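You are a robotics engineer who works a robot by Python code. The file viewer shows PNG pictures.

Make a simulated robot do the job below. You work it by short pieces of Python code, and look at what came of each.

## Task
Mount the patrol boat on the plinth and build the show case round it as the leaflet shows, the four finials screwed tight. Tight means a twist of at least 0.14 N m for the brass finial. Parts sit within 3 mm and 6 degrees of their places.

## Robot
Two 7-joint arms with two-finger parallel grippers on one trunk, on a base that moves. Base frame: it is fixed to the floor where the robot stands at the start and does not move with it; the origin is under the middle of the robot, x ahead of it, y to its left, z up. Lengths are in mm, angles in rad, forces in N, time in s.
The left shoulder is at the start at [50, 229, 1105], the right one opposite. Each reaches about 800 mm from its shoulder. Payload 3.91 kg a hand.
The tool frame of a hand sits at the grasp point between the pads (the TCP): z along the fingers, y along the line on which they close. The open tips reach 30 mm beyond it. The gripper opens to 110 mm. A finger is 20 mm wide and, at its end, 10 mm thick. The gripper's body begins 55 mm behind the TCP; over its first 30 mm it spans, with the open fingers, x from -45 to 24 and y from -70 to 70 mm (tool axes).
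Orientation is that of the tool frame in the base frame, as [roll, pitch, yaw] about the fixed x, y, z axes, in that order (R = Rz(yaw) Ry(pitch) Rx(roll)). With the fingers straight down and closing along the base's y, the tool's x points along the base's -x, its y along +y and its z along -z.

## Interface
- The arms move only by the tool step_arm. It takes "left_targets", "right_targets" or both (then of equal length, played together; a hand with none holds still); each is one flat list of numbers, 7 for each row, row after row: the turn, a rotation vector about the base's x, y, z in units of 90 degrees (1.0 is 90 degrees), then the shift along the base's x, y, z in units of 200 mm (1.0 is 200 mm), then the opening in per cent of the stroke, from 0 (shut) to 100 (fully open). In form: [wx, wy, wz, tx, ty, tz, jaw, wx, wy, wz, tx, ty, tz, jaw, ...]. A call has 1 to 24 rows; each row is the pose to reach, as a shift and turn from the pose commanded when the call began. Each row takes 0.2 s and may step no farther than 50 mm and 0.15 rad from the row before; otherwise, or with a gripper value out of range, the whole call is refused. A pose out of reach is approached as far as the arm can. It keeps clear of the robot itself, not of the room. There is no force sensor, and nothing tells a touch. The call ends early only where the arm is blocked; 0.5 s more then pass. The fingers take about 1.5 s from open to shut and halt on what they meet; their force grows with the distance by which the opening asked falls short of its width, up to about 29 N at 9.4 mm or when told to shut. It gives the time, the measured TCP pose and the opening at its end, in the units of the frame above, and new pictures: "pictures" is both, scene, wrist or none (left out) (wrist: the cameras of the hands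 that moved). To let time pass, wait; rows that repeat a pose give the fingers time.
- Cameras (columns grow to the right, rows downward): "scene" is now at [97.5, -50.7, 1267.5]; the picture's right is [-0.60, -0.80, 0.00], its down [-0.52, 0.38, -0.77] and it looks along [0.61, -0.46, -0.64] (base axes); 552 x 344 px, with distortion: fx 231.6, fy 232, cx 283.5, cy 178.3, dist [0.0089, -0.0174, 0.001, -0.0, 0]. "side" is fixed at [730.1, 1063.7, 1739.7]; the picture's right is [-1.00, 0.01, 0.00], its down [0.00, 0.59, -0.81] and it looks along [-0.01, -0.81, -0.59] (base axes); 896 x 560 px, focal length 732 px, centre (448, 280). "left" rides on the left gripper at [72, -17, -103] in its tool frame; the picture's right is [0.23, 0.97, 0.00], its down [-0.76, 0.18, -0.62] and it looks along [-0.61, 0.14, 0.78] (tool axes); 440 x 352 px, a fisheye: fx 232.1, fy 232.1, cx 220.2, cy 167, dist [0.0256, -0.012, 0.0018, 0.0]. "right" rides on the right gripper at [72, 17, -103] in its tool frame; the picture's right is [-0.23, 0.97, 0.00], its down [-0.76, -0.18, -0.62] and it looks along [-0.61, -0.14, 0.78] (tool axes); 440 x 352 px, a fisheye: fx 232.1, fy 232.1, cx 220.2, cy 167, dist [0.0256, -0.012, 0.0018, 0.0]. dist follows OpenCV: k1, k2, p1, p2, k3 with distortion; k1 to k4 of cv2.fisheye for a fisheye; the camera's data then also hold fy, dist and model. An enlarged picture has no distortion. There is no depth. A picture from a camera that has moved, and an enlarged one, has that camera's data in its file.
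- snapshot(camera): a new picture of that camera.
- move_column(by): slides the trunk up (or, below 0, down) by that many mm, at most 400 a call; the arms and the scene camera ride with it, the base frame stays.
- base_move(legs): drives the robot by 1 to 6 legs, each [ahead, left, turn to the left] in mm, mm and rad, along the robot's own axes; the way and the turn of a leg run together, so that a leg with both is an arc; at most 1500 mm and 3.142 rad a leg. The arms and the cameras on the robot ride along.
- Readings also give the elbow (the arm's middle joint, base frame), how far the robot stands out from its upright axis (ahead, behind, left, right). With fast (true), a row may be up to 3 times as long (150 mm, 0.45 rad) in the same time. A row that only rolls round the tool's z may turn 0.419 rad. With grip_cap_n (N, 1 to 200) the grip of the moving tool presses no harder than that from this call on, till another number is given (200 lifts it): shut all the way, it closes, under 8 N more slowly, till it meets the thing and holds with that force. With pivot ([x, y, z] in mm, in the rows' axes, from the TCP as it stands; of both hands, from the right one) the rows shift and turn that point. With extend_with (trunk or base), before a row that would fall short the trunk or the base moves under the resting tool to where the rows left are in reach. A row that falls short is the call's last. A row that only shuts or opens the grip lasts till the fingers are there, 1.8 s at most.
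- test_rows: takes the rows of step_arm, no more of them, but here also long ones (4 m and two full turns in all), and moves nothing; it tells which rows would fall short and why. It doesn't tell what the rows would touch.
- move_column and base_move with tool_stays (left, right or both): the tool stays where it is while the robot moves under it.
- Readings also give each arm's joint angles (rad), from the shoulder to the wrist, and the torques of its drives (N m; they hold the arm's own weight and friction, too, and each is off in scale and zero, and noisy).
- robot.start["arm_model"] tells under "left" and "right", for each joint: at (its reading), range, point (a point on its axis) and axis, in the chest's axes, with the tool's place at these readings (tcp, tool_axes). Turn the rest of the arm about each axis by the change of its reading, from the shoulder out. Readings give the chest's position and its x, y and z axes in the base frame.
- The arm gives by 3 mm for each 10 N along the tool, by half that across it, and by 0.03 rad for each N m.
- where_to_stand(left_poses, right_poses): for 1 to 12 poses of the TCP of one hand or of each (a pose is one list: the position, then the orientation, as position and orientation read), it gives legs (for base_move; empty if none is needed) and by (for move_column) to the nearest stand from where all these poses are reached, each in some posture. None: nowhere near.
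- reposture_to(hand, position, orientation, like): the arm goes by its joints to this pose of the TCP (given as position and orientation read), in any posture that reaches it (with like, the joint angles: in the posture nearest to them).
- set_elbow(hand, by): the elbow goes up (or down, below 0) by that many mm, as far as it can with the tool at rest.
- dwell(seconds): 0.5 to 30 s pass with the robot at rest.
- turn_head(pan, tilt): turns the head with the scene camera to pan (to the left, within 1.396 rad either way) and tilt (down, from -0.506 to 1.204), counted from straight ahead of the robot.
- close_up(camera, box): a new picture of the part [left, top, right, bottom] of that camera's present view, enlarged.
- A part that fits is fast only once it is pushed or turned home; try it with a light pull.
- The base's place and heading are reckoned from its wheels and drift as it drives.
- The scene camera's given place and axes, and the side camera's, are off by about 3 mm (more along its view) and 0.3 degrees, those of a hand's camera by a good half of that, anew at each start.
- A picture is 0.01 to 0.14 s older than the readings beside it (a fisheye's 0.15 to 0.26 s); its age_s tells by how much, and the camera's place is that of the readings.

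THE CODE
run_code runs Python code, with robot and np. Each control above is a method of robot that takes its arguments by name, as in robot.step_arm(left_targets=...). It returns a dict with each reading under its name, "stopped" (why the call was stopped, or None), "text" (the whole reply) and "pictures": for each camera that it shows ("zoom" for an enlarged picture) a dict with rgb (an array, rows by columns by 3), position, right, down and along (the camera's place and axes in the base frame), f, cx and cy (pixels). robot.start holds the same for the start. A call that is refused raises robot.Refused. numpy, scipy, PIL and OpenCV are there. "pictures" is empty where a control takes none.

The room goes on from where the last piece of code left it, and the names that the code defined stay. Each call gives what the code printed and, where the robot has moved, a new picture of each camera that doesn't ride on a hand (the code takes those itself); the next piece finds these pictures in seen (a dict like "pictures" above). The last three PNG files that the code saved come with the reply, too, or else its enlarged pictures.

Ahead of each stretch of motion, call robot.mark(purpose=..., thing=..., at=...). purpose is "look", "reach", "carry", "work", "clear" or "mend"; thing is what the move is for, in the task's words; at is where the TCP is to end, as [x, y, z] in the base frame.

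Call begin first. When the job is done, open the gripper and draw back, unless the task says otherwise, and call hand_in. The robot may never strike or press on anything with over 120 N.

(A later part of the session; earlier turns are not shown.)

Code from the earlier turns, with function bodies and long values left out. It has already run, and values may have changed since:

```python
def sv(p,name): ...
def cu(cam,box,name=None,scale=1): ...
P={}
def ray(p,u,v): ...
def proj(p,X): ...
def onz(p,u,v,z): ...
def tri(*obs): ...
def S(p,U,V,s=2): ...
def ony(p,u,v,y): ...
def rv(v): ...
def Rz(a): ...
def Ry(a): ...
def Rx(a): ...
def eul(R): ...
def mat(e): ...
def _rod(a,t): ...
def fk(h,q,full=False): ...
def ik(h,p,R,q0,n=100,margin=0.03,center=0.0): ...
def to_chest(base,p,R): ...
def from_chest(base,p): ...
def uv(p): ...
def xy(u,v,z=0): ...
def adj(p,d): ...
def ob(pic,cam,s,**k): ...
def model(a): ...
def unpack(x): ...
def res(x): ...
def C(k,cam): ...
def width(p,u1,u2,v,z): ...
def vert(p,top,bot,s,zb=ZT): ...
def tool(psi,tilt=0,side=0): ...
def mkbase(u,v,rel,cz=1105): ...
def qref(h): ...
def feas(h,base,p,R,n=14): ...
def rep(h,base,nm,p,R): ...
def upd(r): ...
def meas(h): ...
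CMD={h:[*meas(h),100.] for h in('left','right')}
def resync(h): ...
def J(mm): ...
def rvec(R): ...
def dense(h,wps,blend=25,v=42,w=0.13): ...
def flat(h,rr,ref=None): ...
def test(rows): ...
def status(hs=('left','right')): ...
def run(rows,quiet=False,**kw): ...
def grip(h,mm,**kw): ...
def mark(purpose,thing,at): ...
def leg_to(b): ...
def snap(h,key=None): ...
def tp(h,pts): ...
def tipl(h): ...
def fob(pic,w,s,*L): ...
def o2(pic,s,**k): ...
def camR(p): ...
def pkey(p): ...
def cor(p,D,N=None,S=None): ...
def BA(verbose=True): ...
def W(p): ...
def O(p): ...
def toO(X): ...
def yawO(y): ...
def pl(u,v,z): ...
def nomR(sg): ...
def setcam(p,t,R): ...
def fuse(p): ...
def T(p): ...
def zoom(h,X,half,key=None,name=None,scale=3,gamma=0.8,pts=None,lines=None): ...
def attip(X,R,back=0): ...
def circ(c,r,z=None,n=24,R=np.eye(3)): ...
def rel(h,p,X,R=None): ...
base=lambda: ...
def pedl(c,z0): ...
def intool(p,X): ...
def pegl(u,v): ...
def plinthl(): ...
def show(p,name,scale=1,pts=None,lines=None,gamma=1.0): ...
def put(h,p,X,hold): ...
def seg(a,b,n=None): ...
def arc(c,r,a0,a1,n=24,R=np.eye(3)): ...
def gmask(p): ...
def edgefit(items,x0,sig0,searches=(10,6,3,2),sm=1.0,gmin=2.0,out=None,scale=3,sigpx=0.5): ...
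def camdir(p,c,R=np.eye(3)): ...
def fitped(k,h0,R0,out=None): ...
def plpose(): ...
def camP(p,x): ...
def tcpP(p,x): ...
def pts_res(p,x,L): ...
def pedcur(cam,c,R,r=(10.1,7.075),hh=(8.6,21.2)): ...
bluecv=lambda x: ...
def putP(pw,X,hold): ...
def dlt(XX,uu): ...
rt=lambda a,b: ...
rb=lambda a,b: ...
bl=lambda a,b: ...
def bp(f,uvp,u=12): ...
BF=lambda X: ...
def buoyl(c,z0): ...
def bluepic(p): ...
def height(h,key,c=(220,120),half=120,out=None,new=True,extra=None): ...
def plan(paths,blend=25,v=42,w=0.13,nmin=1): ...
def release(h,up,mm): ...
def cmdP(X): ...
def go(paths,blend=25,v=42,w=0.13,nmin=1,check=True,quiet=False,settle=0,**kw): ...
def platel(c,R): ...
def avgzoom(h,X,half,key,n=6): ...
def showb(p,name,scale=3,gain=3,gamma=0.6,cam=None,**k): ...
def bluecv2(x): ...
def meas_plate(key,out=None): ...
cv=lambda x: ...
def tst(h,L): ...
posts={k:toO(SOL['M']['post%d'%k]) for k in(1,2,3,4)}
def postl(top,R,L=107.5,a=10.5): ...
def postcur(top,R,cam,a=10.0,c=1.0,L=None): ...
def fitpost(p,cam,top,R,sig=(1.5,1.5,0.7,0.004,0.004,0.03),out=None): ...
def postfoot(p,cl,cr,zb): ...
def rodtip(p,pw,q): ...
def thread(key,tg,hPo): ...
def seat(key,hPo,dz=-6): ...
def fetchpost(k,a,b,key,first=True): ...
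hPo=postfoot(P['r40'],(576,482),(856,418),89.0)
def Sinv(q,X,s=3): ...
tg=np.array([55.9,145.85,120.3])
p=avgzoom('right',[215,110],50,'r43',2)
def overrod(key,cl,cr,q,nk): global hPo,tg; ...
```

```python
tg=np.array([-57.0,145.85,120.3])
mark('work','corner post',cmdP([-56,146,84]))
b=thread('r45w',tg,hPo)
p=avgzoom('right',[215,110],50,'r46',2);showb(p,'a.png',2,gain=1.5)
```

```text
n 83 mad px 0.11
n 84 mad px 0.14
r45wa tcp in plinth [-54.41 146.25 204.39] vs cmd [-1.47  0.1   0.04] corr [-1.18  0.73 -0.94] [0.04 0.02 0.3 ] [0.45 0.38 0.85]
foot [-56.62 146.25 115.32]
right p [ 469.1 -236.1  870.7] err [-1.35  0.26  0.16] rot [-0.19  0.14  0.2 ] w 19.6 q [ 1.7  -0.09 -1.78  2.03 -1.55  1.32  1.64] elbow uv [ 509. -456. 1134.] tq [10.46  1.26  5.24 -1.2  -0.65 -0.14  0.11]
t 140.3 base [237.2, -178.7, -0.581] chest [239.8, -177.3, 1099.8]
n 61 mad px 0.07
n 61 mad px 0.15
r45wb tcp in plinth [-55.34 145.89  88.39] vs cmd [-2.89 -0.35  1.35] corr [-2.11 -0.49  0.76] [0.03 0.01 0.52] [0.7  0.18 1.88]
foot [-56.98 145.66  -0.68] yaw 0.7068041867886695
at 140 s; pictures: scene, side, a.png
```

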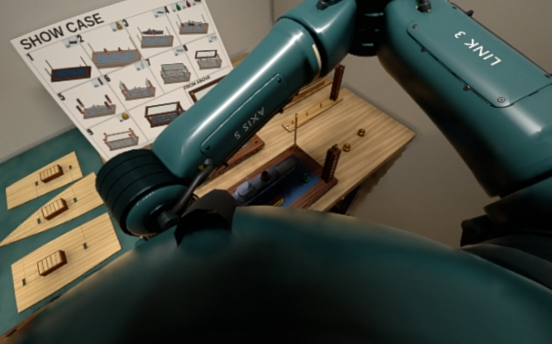

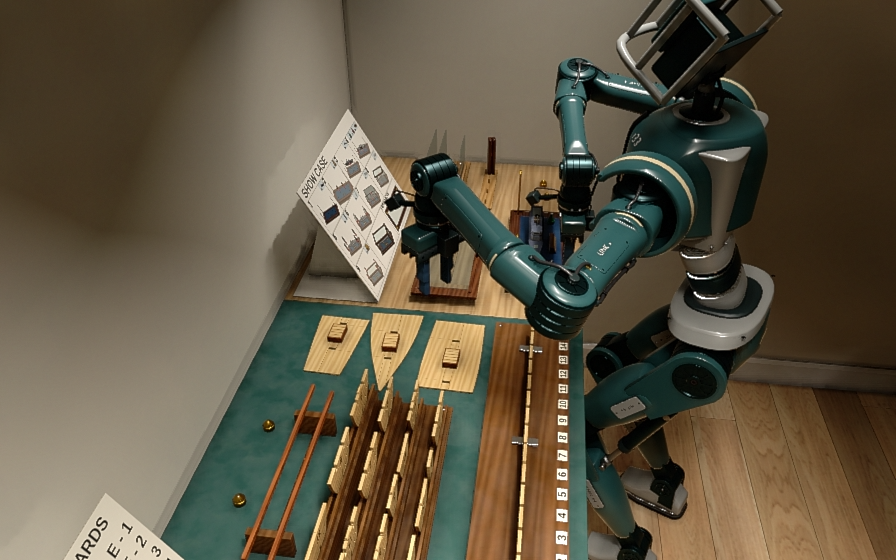

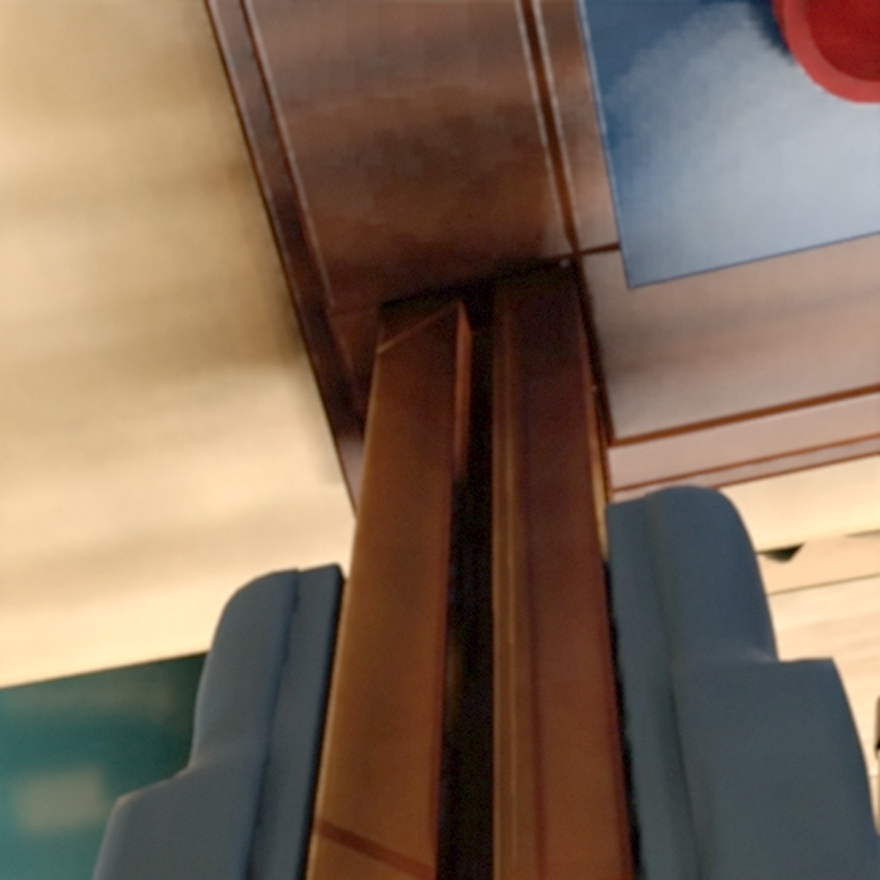

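```python
b=seat('r47w',hPo)
p=avgzoom('right',[215,110],50,'r47',2);showb(p,'a.png',2,gain=1.5)
```

```text
right p [ 469.3 -236.9  869.1] err [-1.15 -0.54  4.56] rot [-0.13  0.13  0.2 ] w 19.6 q [ 1.69 -0.08 -1.78  2.03 -1.56  1.32  1.63] elbow uv [ 506. -459. 1132.] tq [ 9.54  0.82  3.4  -0.42 -0.5  -0.07  0.14]
t 141.2 base [237.2, -178.7, -0.581] chest [239.7, -177.2, 1100.0]
n 60 mad px 0.07
n 61 mad px 0.14
r47w tcp in plinth [-55.09 145.68  85.82] vs cmd [-2.64 -0.55  4.78] corr [-1.48 -0.12  0.54] [0.03 0.01 0.53] [0.71 0.17 1.88]
foot [-56.83 145.55  -3.25]
at 141 s; pictures: scene, side, a.png
```

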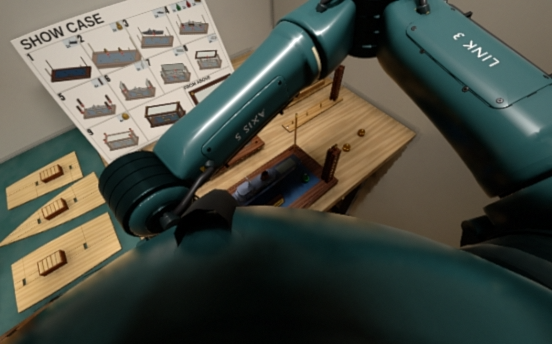

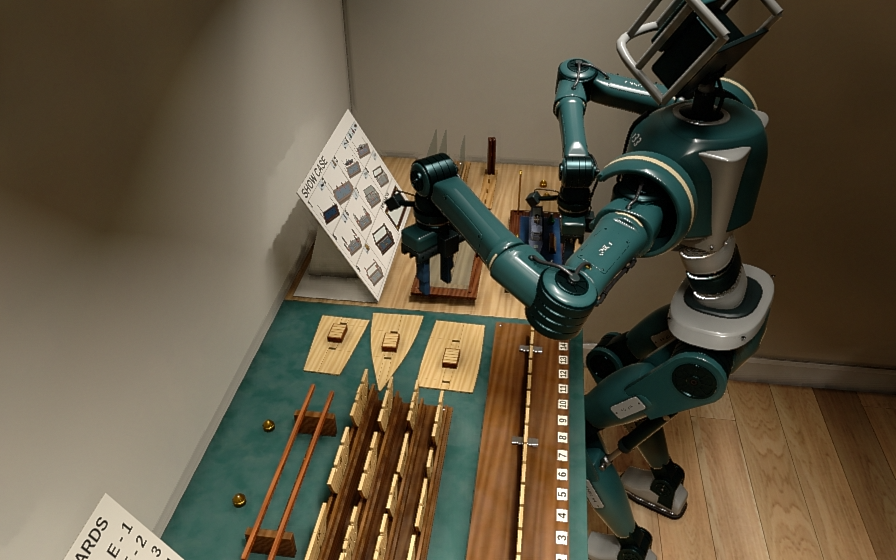

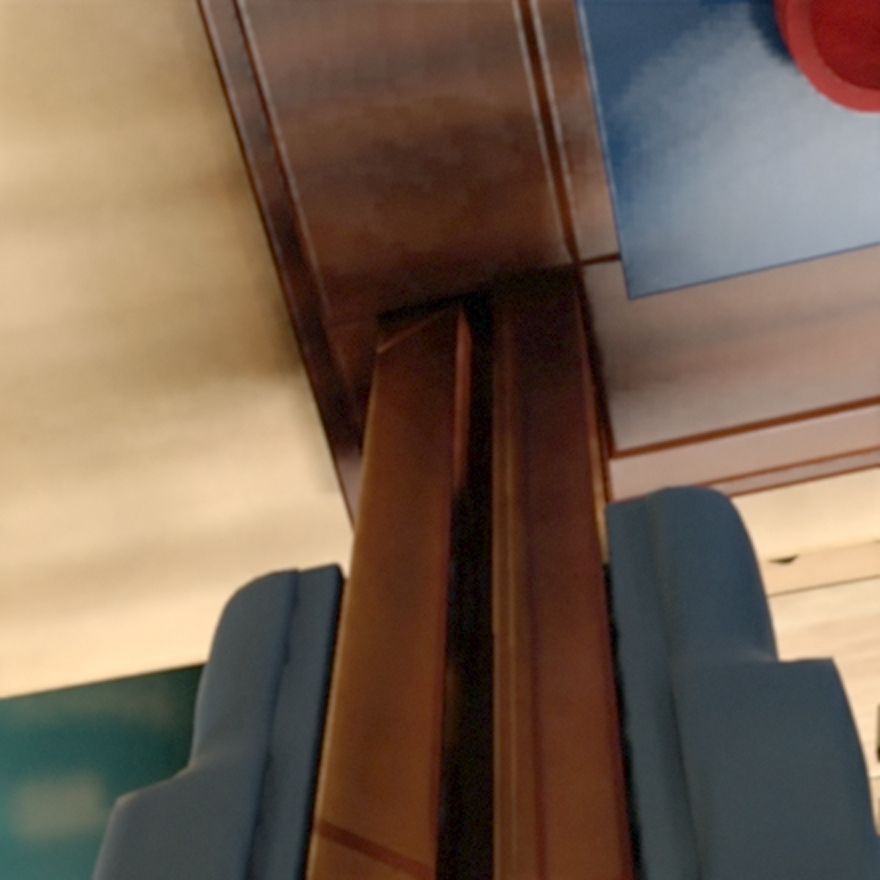

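```python
print(uv(posts[4]))
fetchpost(4,1,-1,'r48')
```

```text
[ 705.38 -692.48  873.94]
right p [ 597.3 -789.   854.1] err [-1.03 -1.2   0.1 ] rot [-0.13  0.14  0.06] w 20.0 q [ 1.5   0.43 -1.67  0.58 -1.51  1.45 -0.28] elbow uv [ 427. -589. 1079.] tq [17.82 -0.56  3.35  0.07  0.12 -0.05  0.09]
t 147.7 base [237.2, -178.7, -0.581] chest [238.2, -176.2, 1102.8]
right p [ 530.3 -537.2  998.7] err [-0.98  0.5  -0.09] rot [-0.01  0.23 -0.14] w 20.0 q [ 1.84  0.66 -1.62  1.79 -1.34  1.64  0.67] elbow uv [ 361. -632. 1167.] tq [13.41 -0.88  6.39 -1.21  0.05 -0.01  0.05]
t 151.2 base [237.2, -178.7, -0.581] chest [238.8, -177.1, 1098.9]
n 151 mad px 0.13
n 155 mad px 0.14
r48w tcp in plinth [  41.67 -145.11  213.59] vs cmd [-1.33  0.89 -1.71] corr [-0.59  0.34 -1.61] [-0.02 -0.05  0.23] [0.37 0.38 0.53]
at 151 s; pictures: scene, side, b.png, a.png, c.png
```

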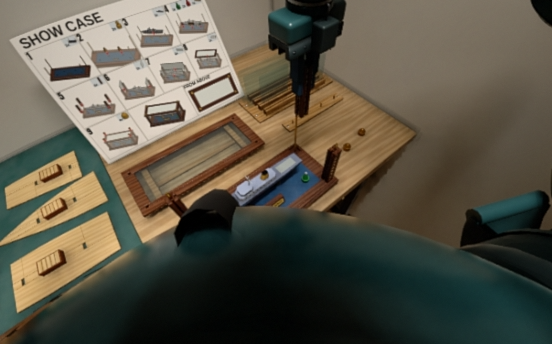

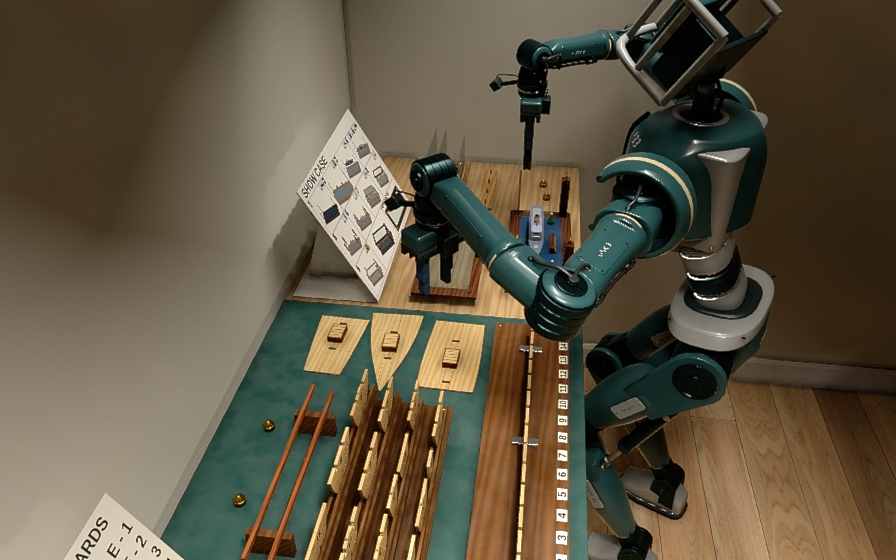

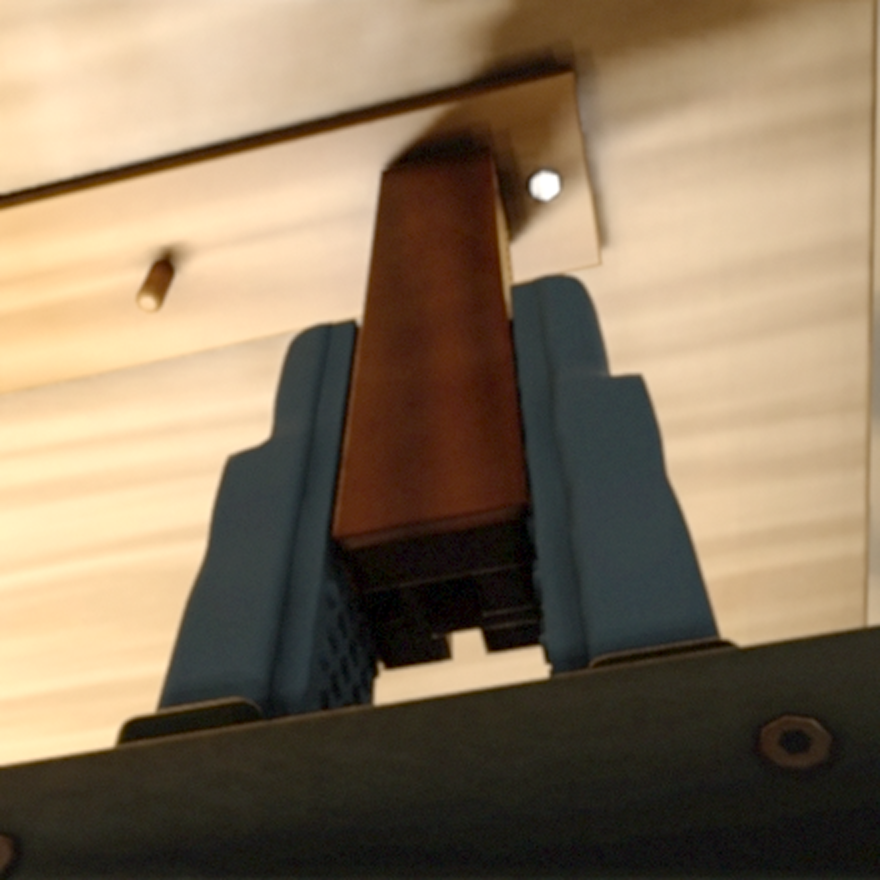

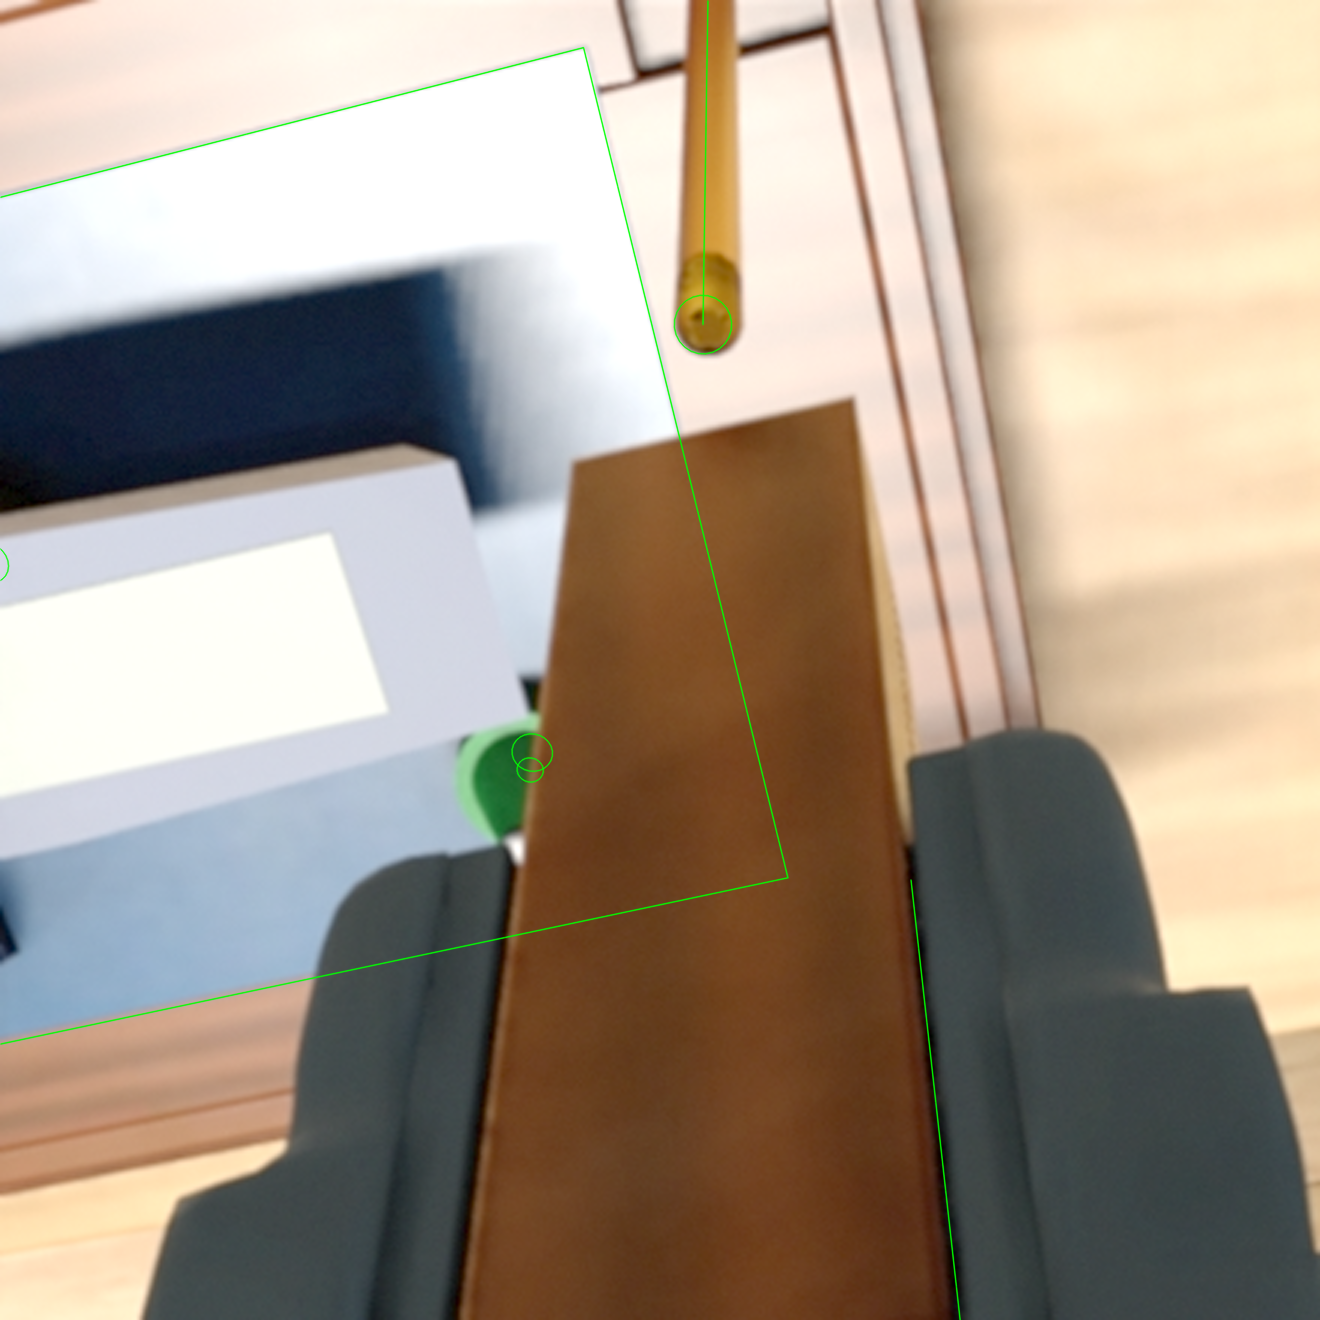

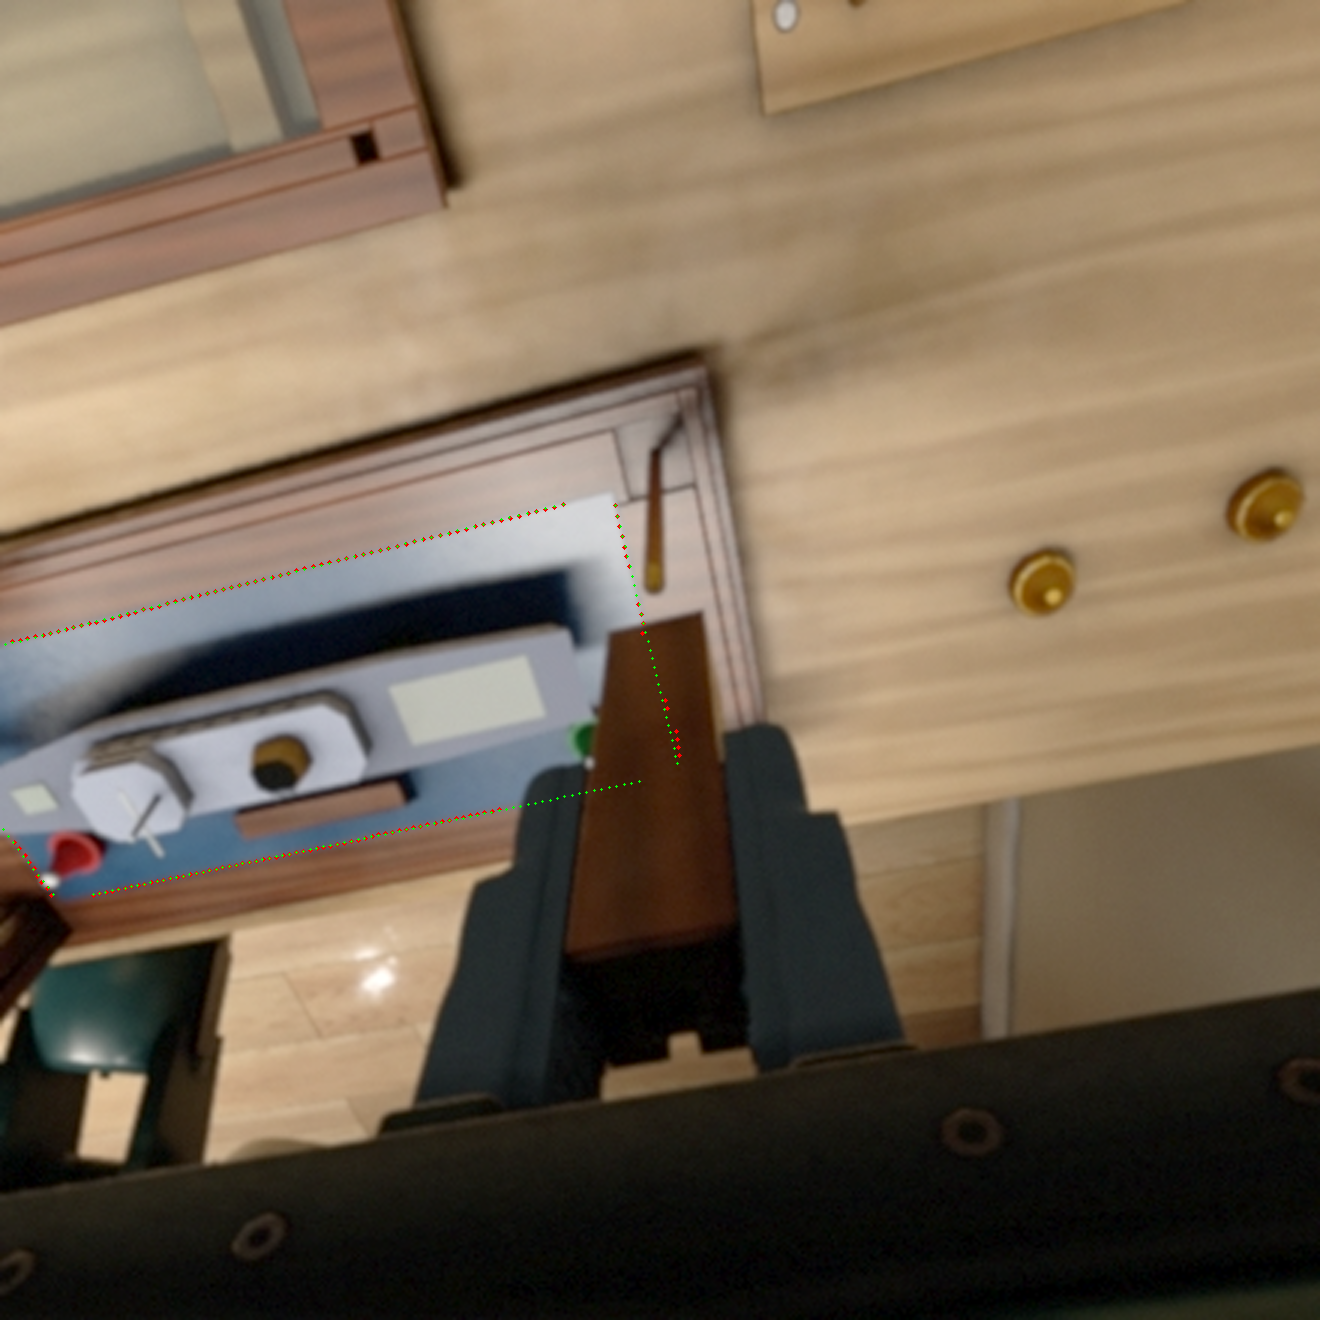

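```python
overrod('r48',(573,462),(854,397),(708,328),'r49')
```

```text
foot width 19.93 centre [-1.14 -0.14 88.5 ] yaw in tool 0.04 deg
foot width 20.00 centre [-1.36 -0.19 89.15] yaw in tool 0.04 deg
rod tip [  55.65 -146.07  120.3 ]
right p [ 546.9 -540.4  997.6] err [ 0.32  0.06 -0.05] rot [-0.12  0.25 -0.14] w 20.0 q [ 1.83  0.62 -1.63  1.72 -1.35  1.64  0.64] elbow uv [ 372. -624. 1168.] tq [13.39 -1.61  6.22 -1.09  0.03 -0.09  0.05]
t 152.3 base [237.2, -178.7, -0.581] chest [238.8, -177.1, 1098.9]
n 142 mad px 0.12
n 146 mad px 0.12
r49w tcp in plinth [  57.67 -146.03  212.07] vs cmd [-0.85  0.92 -2.09] corr [-1.25  0.38 -2.21] [ 0.08 -0.07  0.31] [0.36 0.41 0.59]
foot [  56.07 -145.98  122.92]
foot px [744.33 550.05] rod px by fit [746.79 557.3 ]
at 152 s; pictures: scene, side, a.png
```

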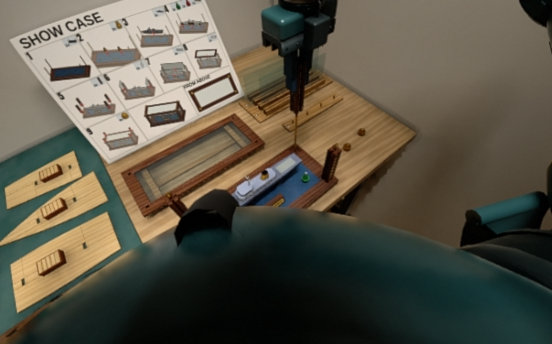

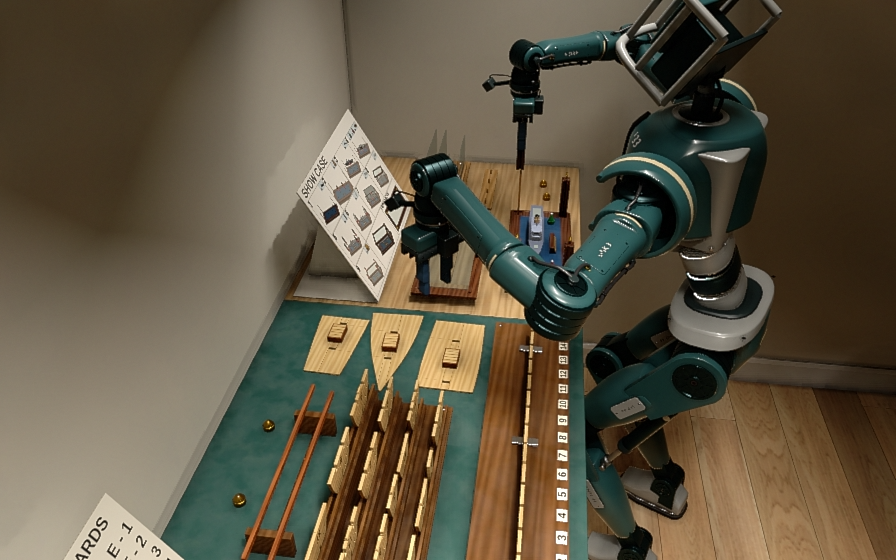

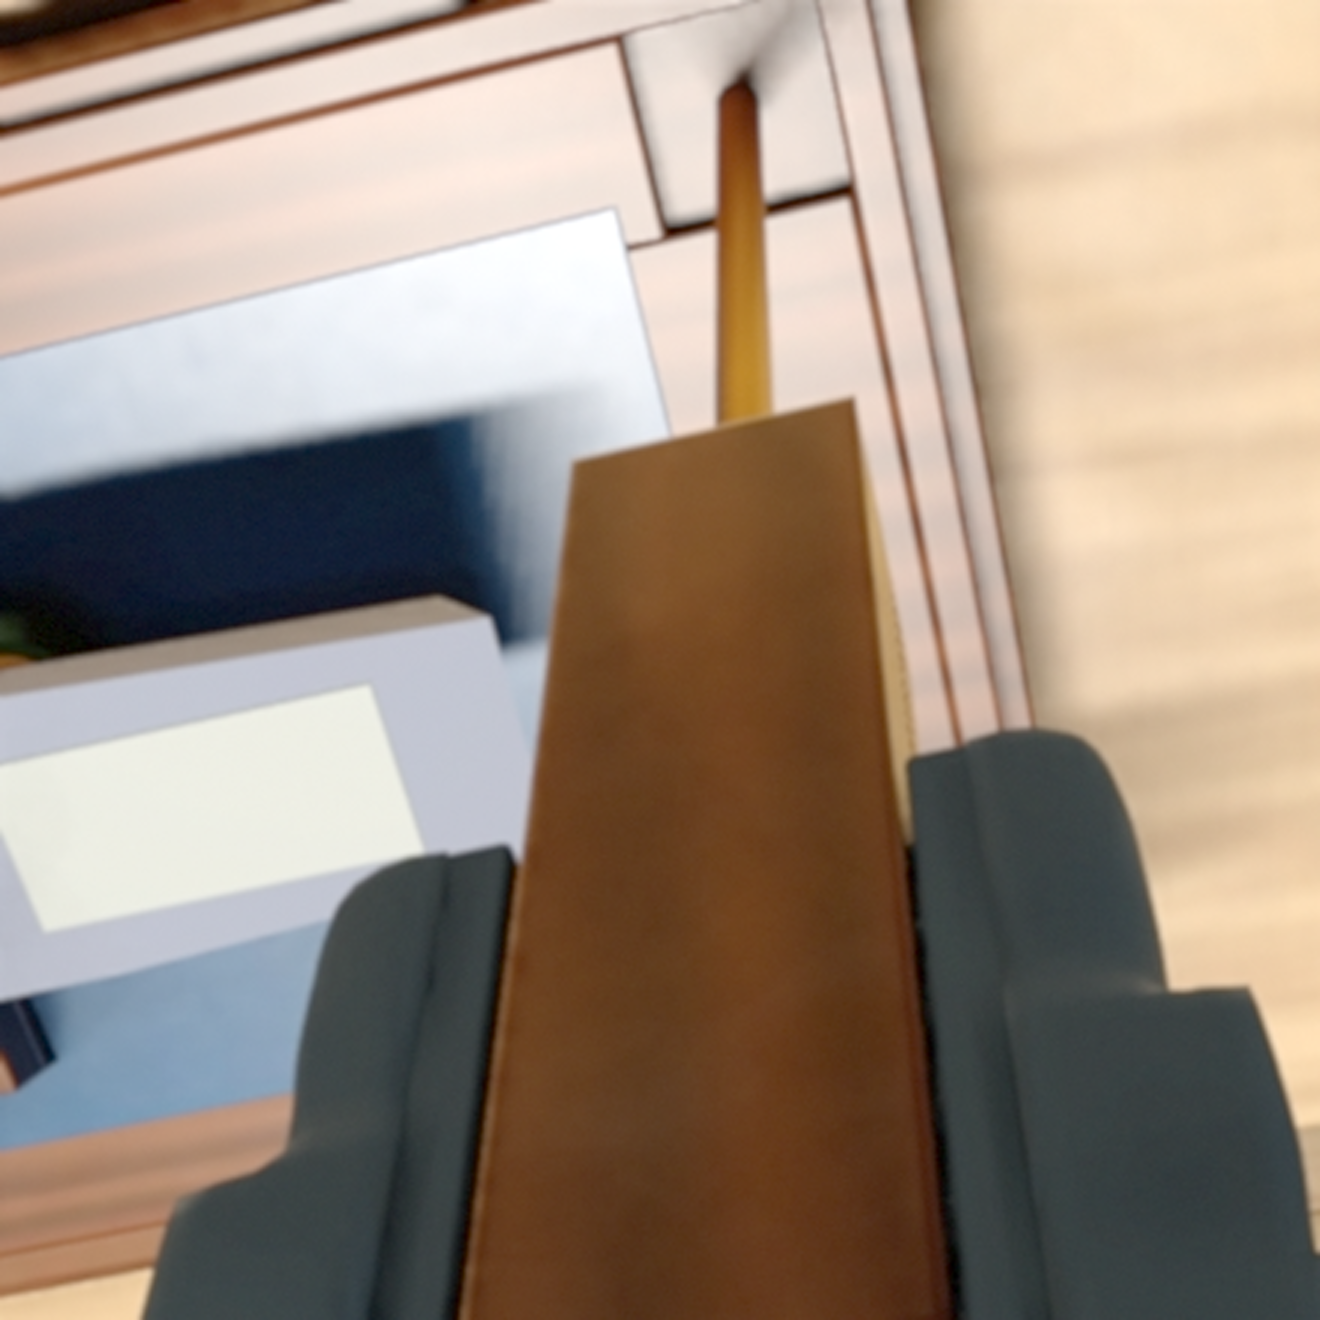

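```python
mark('work','corner post',cmdP([56,-146,84]))
b=thread('r49w',np.array([55.8,-146.1,120.3]),hPo)
p=avgzoom('right',[215,110],50,'r50',2);showb(p,'b.png',2,gain=1.5)
if b is not False and b[2]<0.8 and abs(b[1]+146)<1.3:
    b=seat('r51w',hPo)
    p=avgzoom('right',[215,110],50,'r51',2);showb(p,'a.png',2,gain=1.5)
```

```text
n 140 mad px 0.12
n 143 mad px 0.12
r49wa tcp in plinth [  57.71 -146.86  207.7 ] vs cmd [-0.53  0.22  1.16] corr [-0.79  0.95 -1.35] [ 0.05 -0.07  0.31] [0.35 0.39 0.6 ]
foot [  56.3  -146.83  118.55]
CAUGHT
right p [ 547.2 -540.8  992. ] err [ 0.9  -0.26  1.97] rot [-0.13  0.13 -0.14] w 20.0 q [ 1.82  0.62 -1.63  1.73 -1.36  1.63  0.64] elbow uv [ 369. -625. 1162.] tq [10.7  -1.43  4.46 -0.19  0.02 -0.32  0.11]
t 153.1 base [237.2, -178.7, -0.581] chest [238.5, -176.8, 1099.1]
at 153 s; pictures: scene, side, b.png
```

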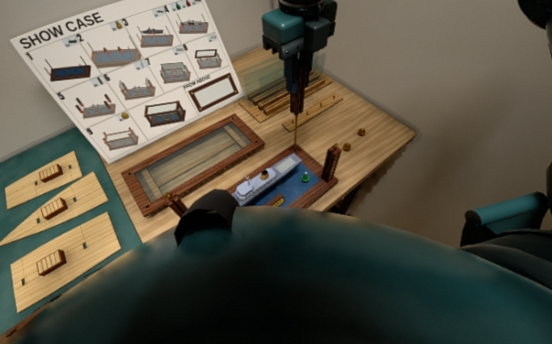

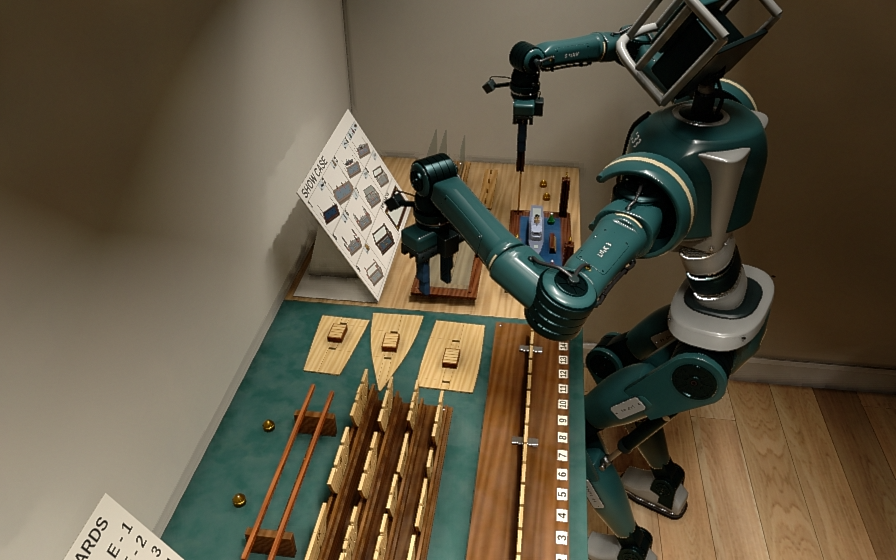

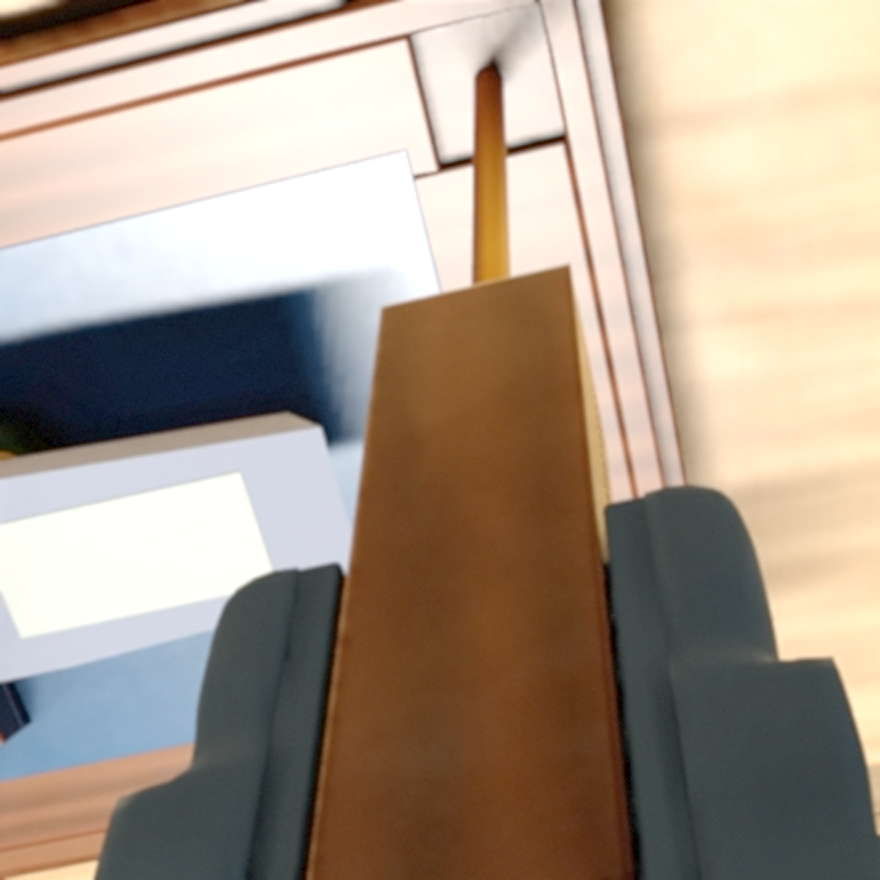

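```python
c=CMD['right'][0]+plpose()[1]@np.array([-0.7,0.8,0])
mark('work','corner post',cmdP([56,-146,84]))
go({'right':[(c+[0,0,1.5],None,None,3),(c+[0,0,-0.5],None,None,2)]},blend=0.1,settle=1)
t,R=height('right','r50w');print(t+R@hPo)
```

```text
right p [ 546.9 -540.4  992. ] err [ 1.21 -0.73  2.47] rot [-0.32 -0.02 -0.03] w 20.0 q [ 1.82  0.62 -1.63  1.74 -1.36  1.63  0.65] elbow uv [ 372. -625. 1163.] tq [10.16 -1.63  3.87  0.35  0.56 -0.18  0.08]
t 154.0 base [237.2, -178.7, -0.581] chest [238.5, -176.9, 1099.0]
n 140 mad px 0.11
n 142 mad px 0.12
r50w tcp in plinth [  57.44 -146.36  207.12] vs cmd [-0.11 -0.08  1.08] corr [-1.96 -0.37 -1.66] [ 0.02 -0.05  0.23] [0.35 0.4  0.59]
[  56.35 -146.7   117.97]
at 154 s; pictures: scene, side, 592_zoom.png
```

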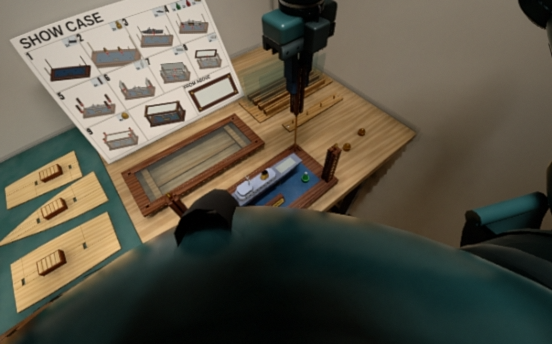

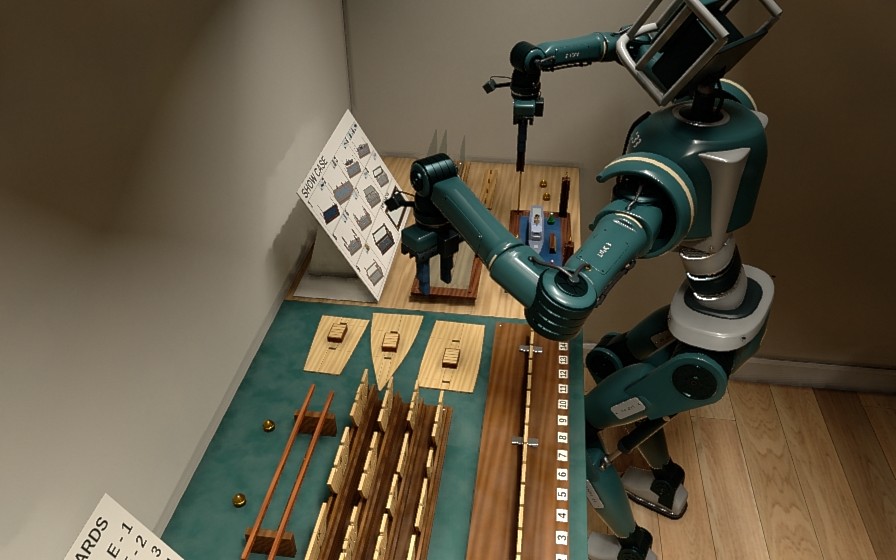

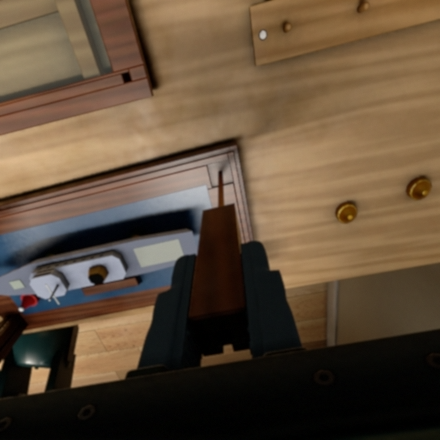

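```python
mark('mend','corner post',CMD['right'][0]+[0,0,4.5])
go({'right':[(CMD['right'][0]+[0,0,4.5],None,None,5)]},settle=1)
t,R=height('right','r51w');print(t+R@hPo)
p=avgzoom('right',[215,110],50,'r51',3);showb(p,'a.png',3,gain=1.3)
print('foot px',Sinv(T(p),hPo+[0,0,1.5]),'rod px by fit',Sinv(camP(p,P['r51w']['x']),tg))
q=cu('scene',[276,92,316,132]);show(q,'b.png',2)
```

```text
right p [ 546.9 -539.3  992.4] err [ 1.21  0.37 -1.63] rot [-0.17  0.31 -0.14] w 20.0 q [ 1.82  0.62 -1.63  1.73 -1.36  1.63  0.65] elbow uv [ 373. -628. 1162.] tq [13.27 -1.43  6.35 -1.08  0.12 -0.05  0.08]
t 154.7 base [237.2, -178.7, -0.581] chest [238.8, -177.1, 1098.8]
n 141 mad px 0.13
n 148 mad px 0.14
r51w tcp in plinth [  57.5  -145.53  206.52] vs cmd [-0.05  0.74 -4.02] corr [-1.51 -0.23 -2.82] [ 0.04 -0.06  0.25] [0.35 0.44 0.6 ]
[  55.85 -145.61  117.37]
foot px [744.42 558.03] rod px by fit [751.86 583.48]
at 155 s; pictures: scene, side, a.png, b.png
```

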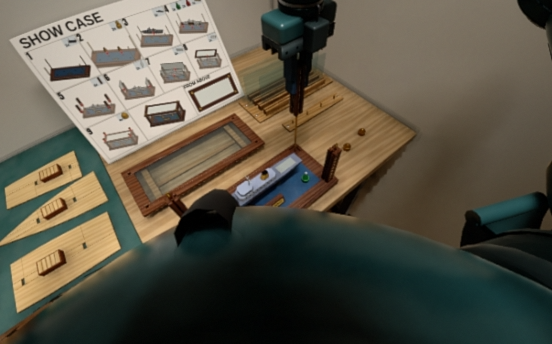

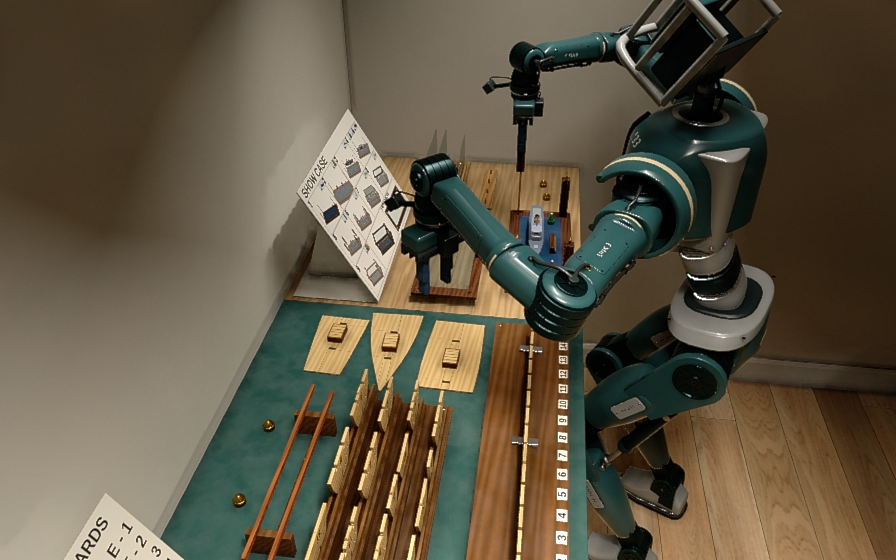

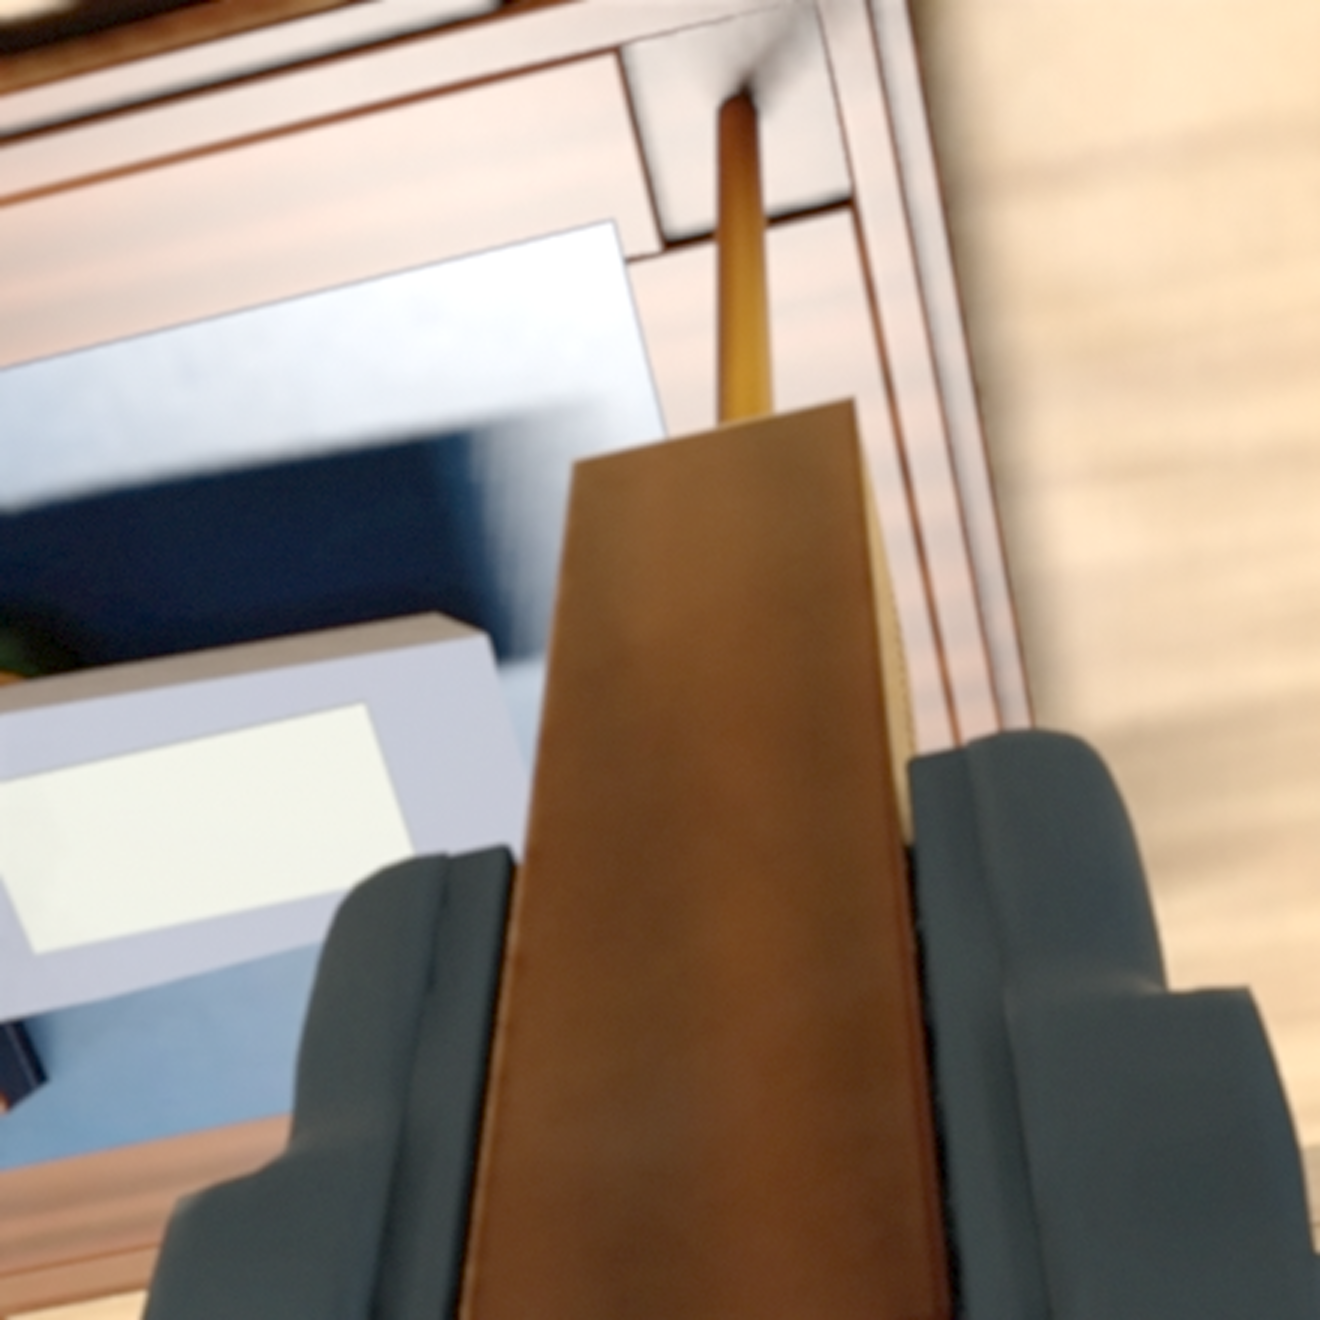

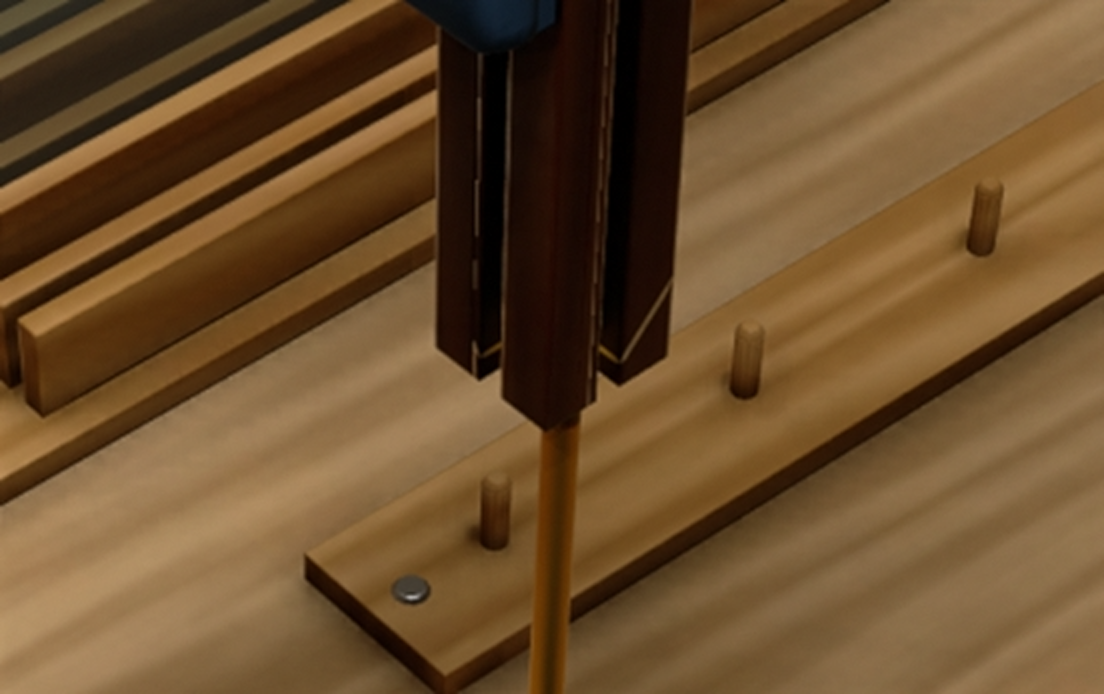

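```python
mark('work','corner post',cmdP([56,-146,84]))
c=CMD['right'][0]+plpose()[1]@np.array([-0.1,-0.2,0])
go({'right':[(c+[0,0,-8],None,None,3)]})
t,R=height('right','r52w');b=t+R@hPo;print(b)
if b[2]<115.5:
    c2=CMD['right'][0].copy();c2[2]=783.5+89.15+1.5
    go({'right':[(c2+[0,0,3],None,None,22),(c2+[0,0,-3],None,None,4)]},blend=1)
    t,R=height('right','r53w');b=t+R@hPo;print(b)
    p=avgzoom('right',[215,110],50,'r53',2);showb(p,'a.png',2,gain=1.5)
```

```text
right p [ 545.5 -540.   984.3] err [-0.07 -0.15 -1.73] rot [-0.18  0.25 -0.14] w 20.0 q [ 1.81  0.63 -1.63  1.74 -1.37  1.62  0.65] elbow uv [ 368. -628. 1164.] tq [13.49 -0.7   6.14 -0.54  0.05 -0.11  0.08]
t 155.8 base [237.2, -178.7, -0.581] chest [238.8, -177.2, 1098.9]
n 139 mad px 0.11
n 145 mad px 0.12
r52w tcp in plinth [  56.56 -145.11  200.73] vs cmd [-0.88  1.36 -1.81] corr [-0.95  1.42 -1.14] [ 0.11 -0.04  0.3 ] [0.34 0.4  0.59]
[  54.91 -145.17  111.58]
right p [ 544.6 -540.   871.5] err [-0.97 -0.15  0.35] rot [-0.09  0.01 -0.09] w 20.0 q [ 1.63  0.63 -1.76  1.77 -1.56  1.41  0.67] elbow uv [ 379. -630. 1108.] tq [13.47 -0.65  6.26 -0.47 -0.36 -0.55  0.07]
t 157.8 base [237.2, -178.7, -0.581] chest [238.7, -176.4, 1098.0]
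n 93 mad px 0.33
n 83 mad px 0.32
r53w tcp in plinth [  53.34 -146.96   81.62] vs cmd [-4.11 -0.48 -6.04] corr [-3.45  0.45 -6.35] [-0.22 -0.05  0.21] [0.26 0.27 0.71]
[  51.99 -147.3    -7.53]
at 158 s; pictures: scene, side, a.png
```

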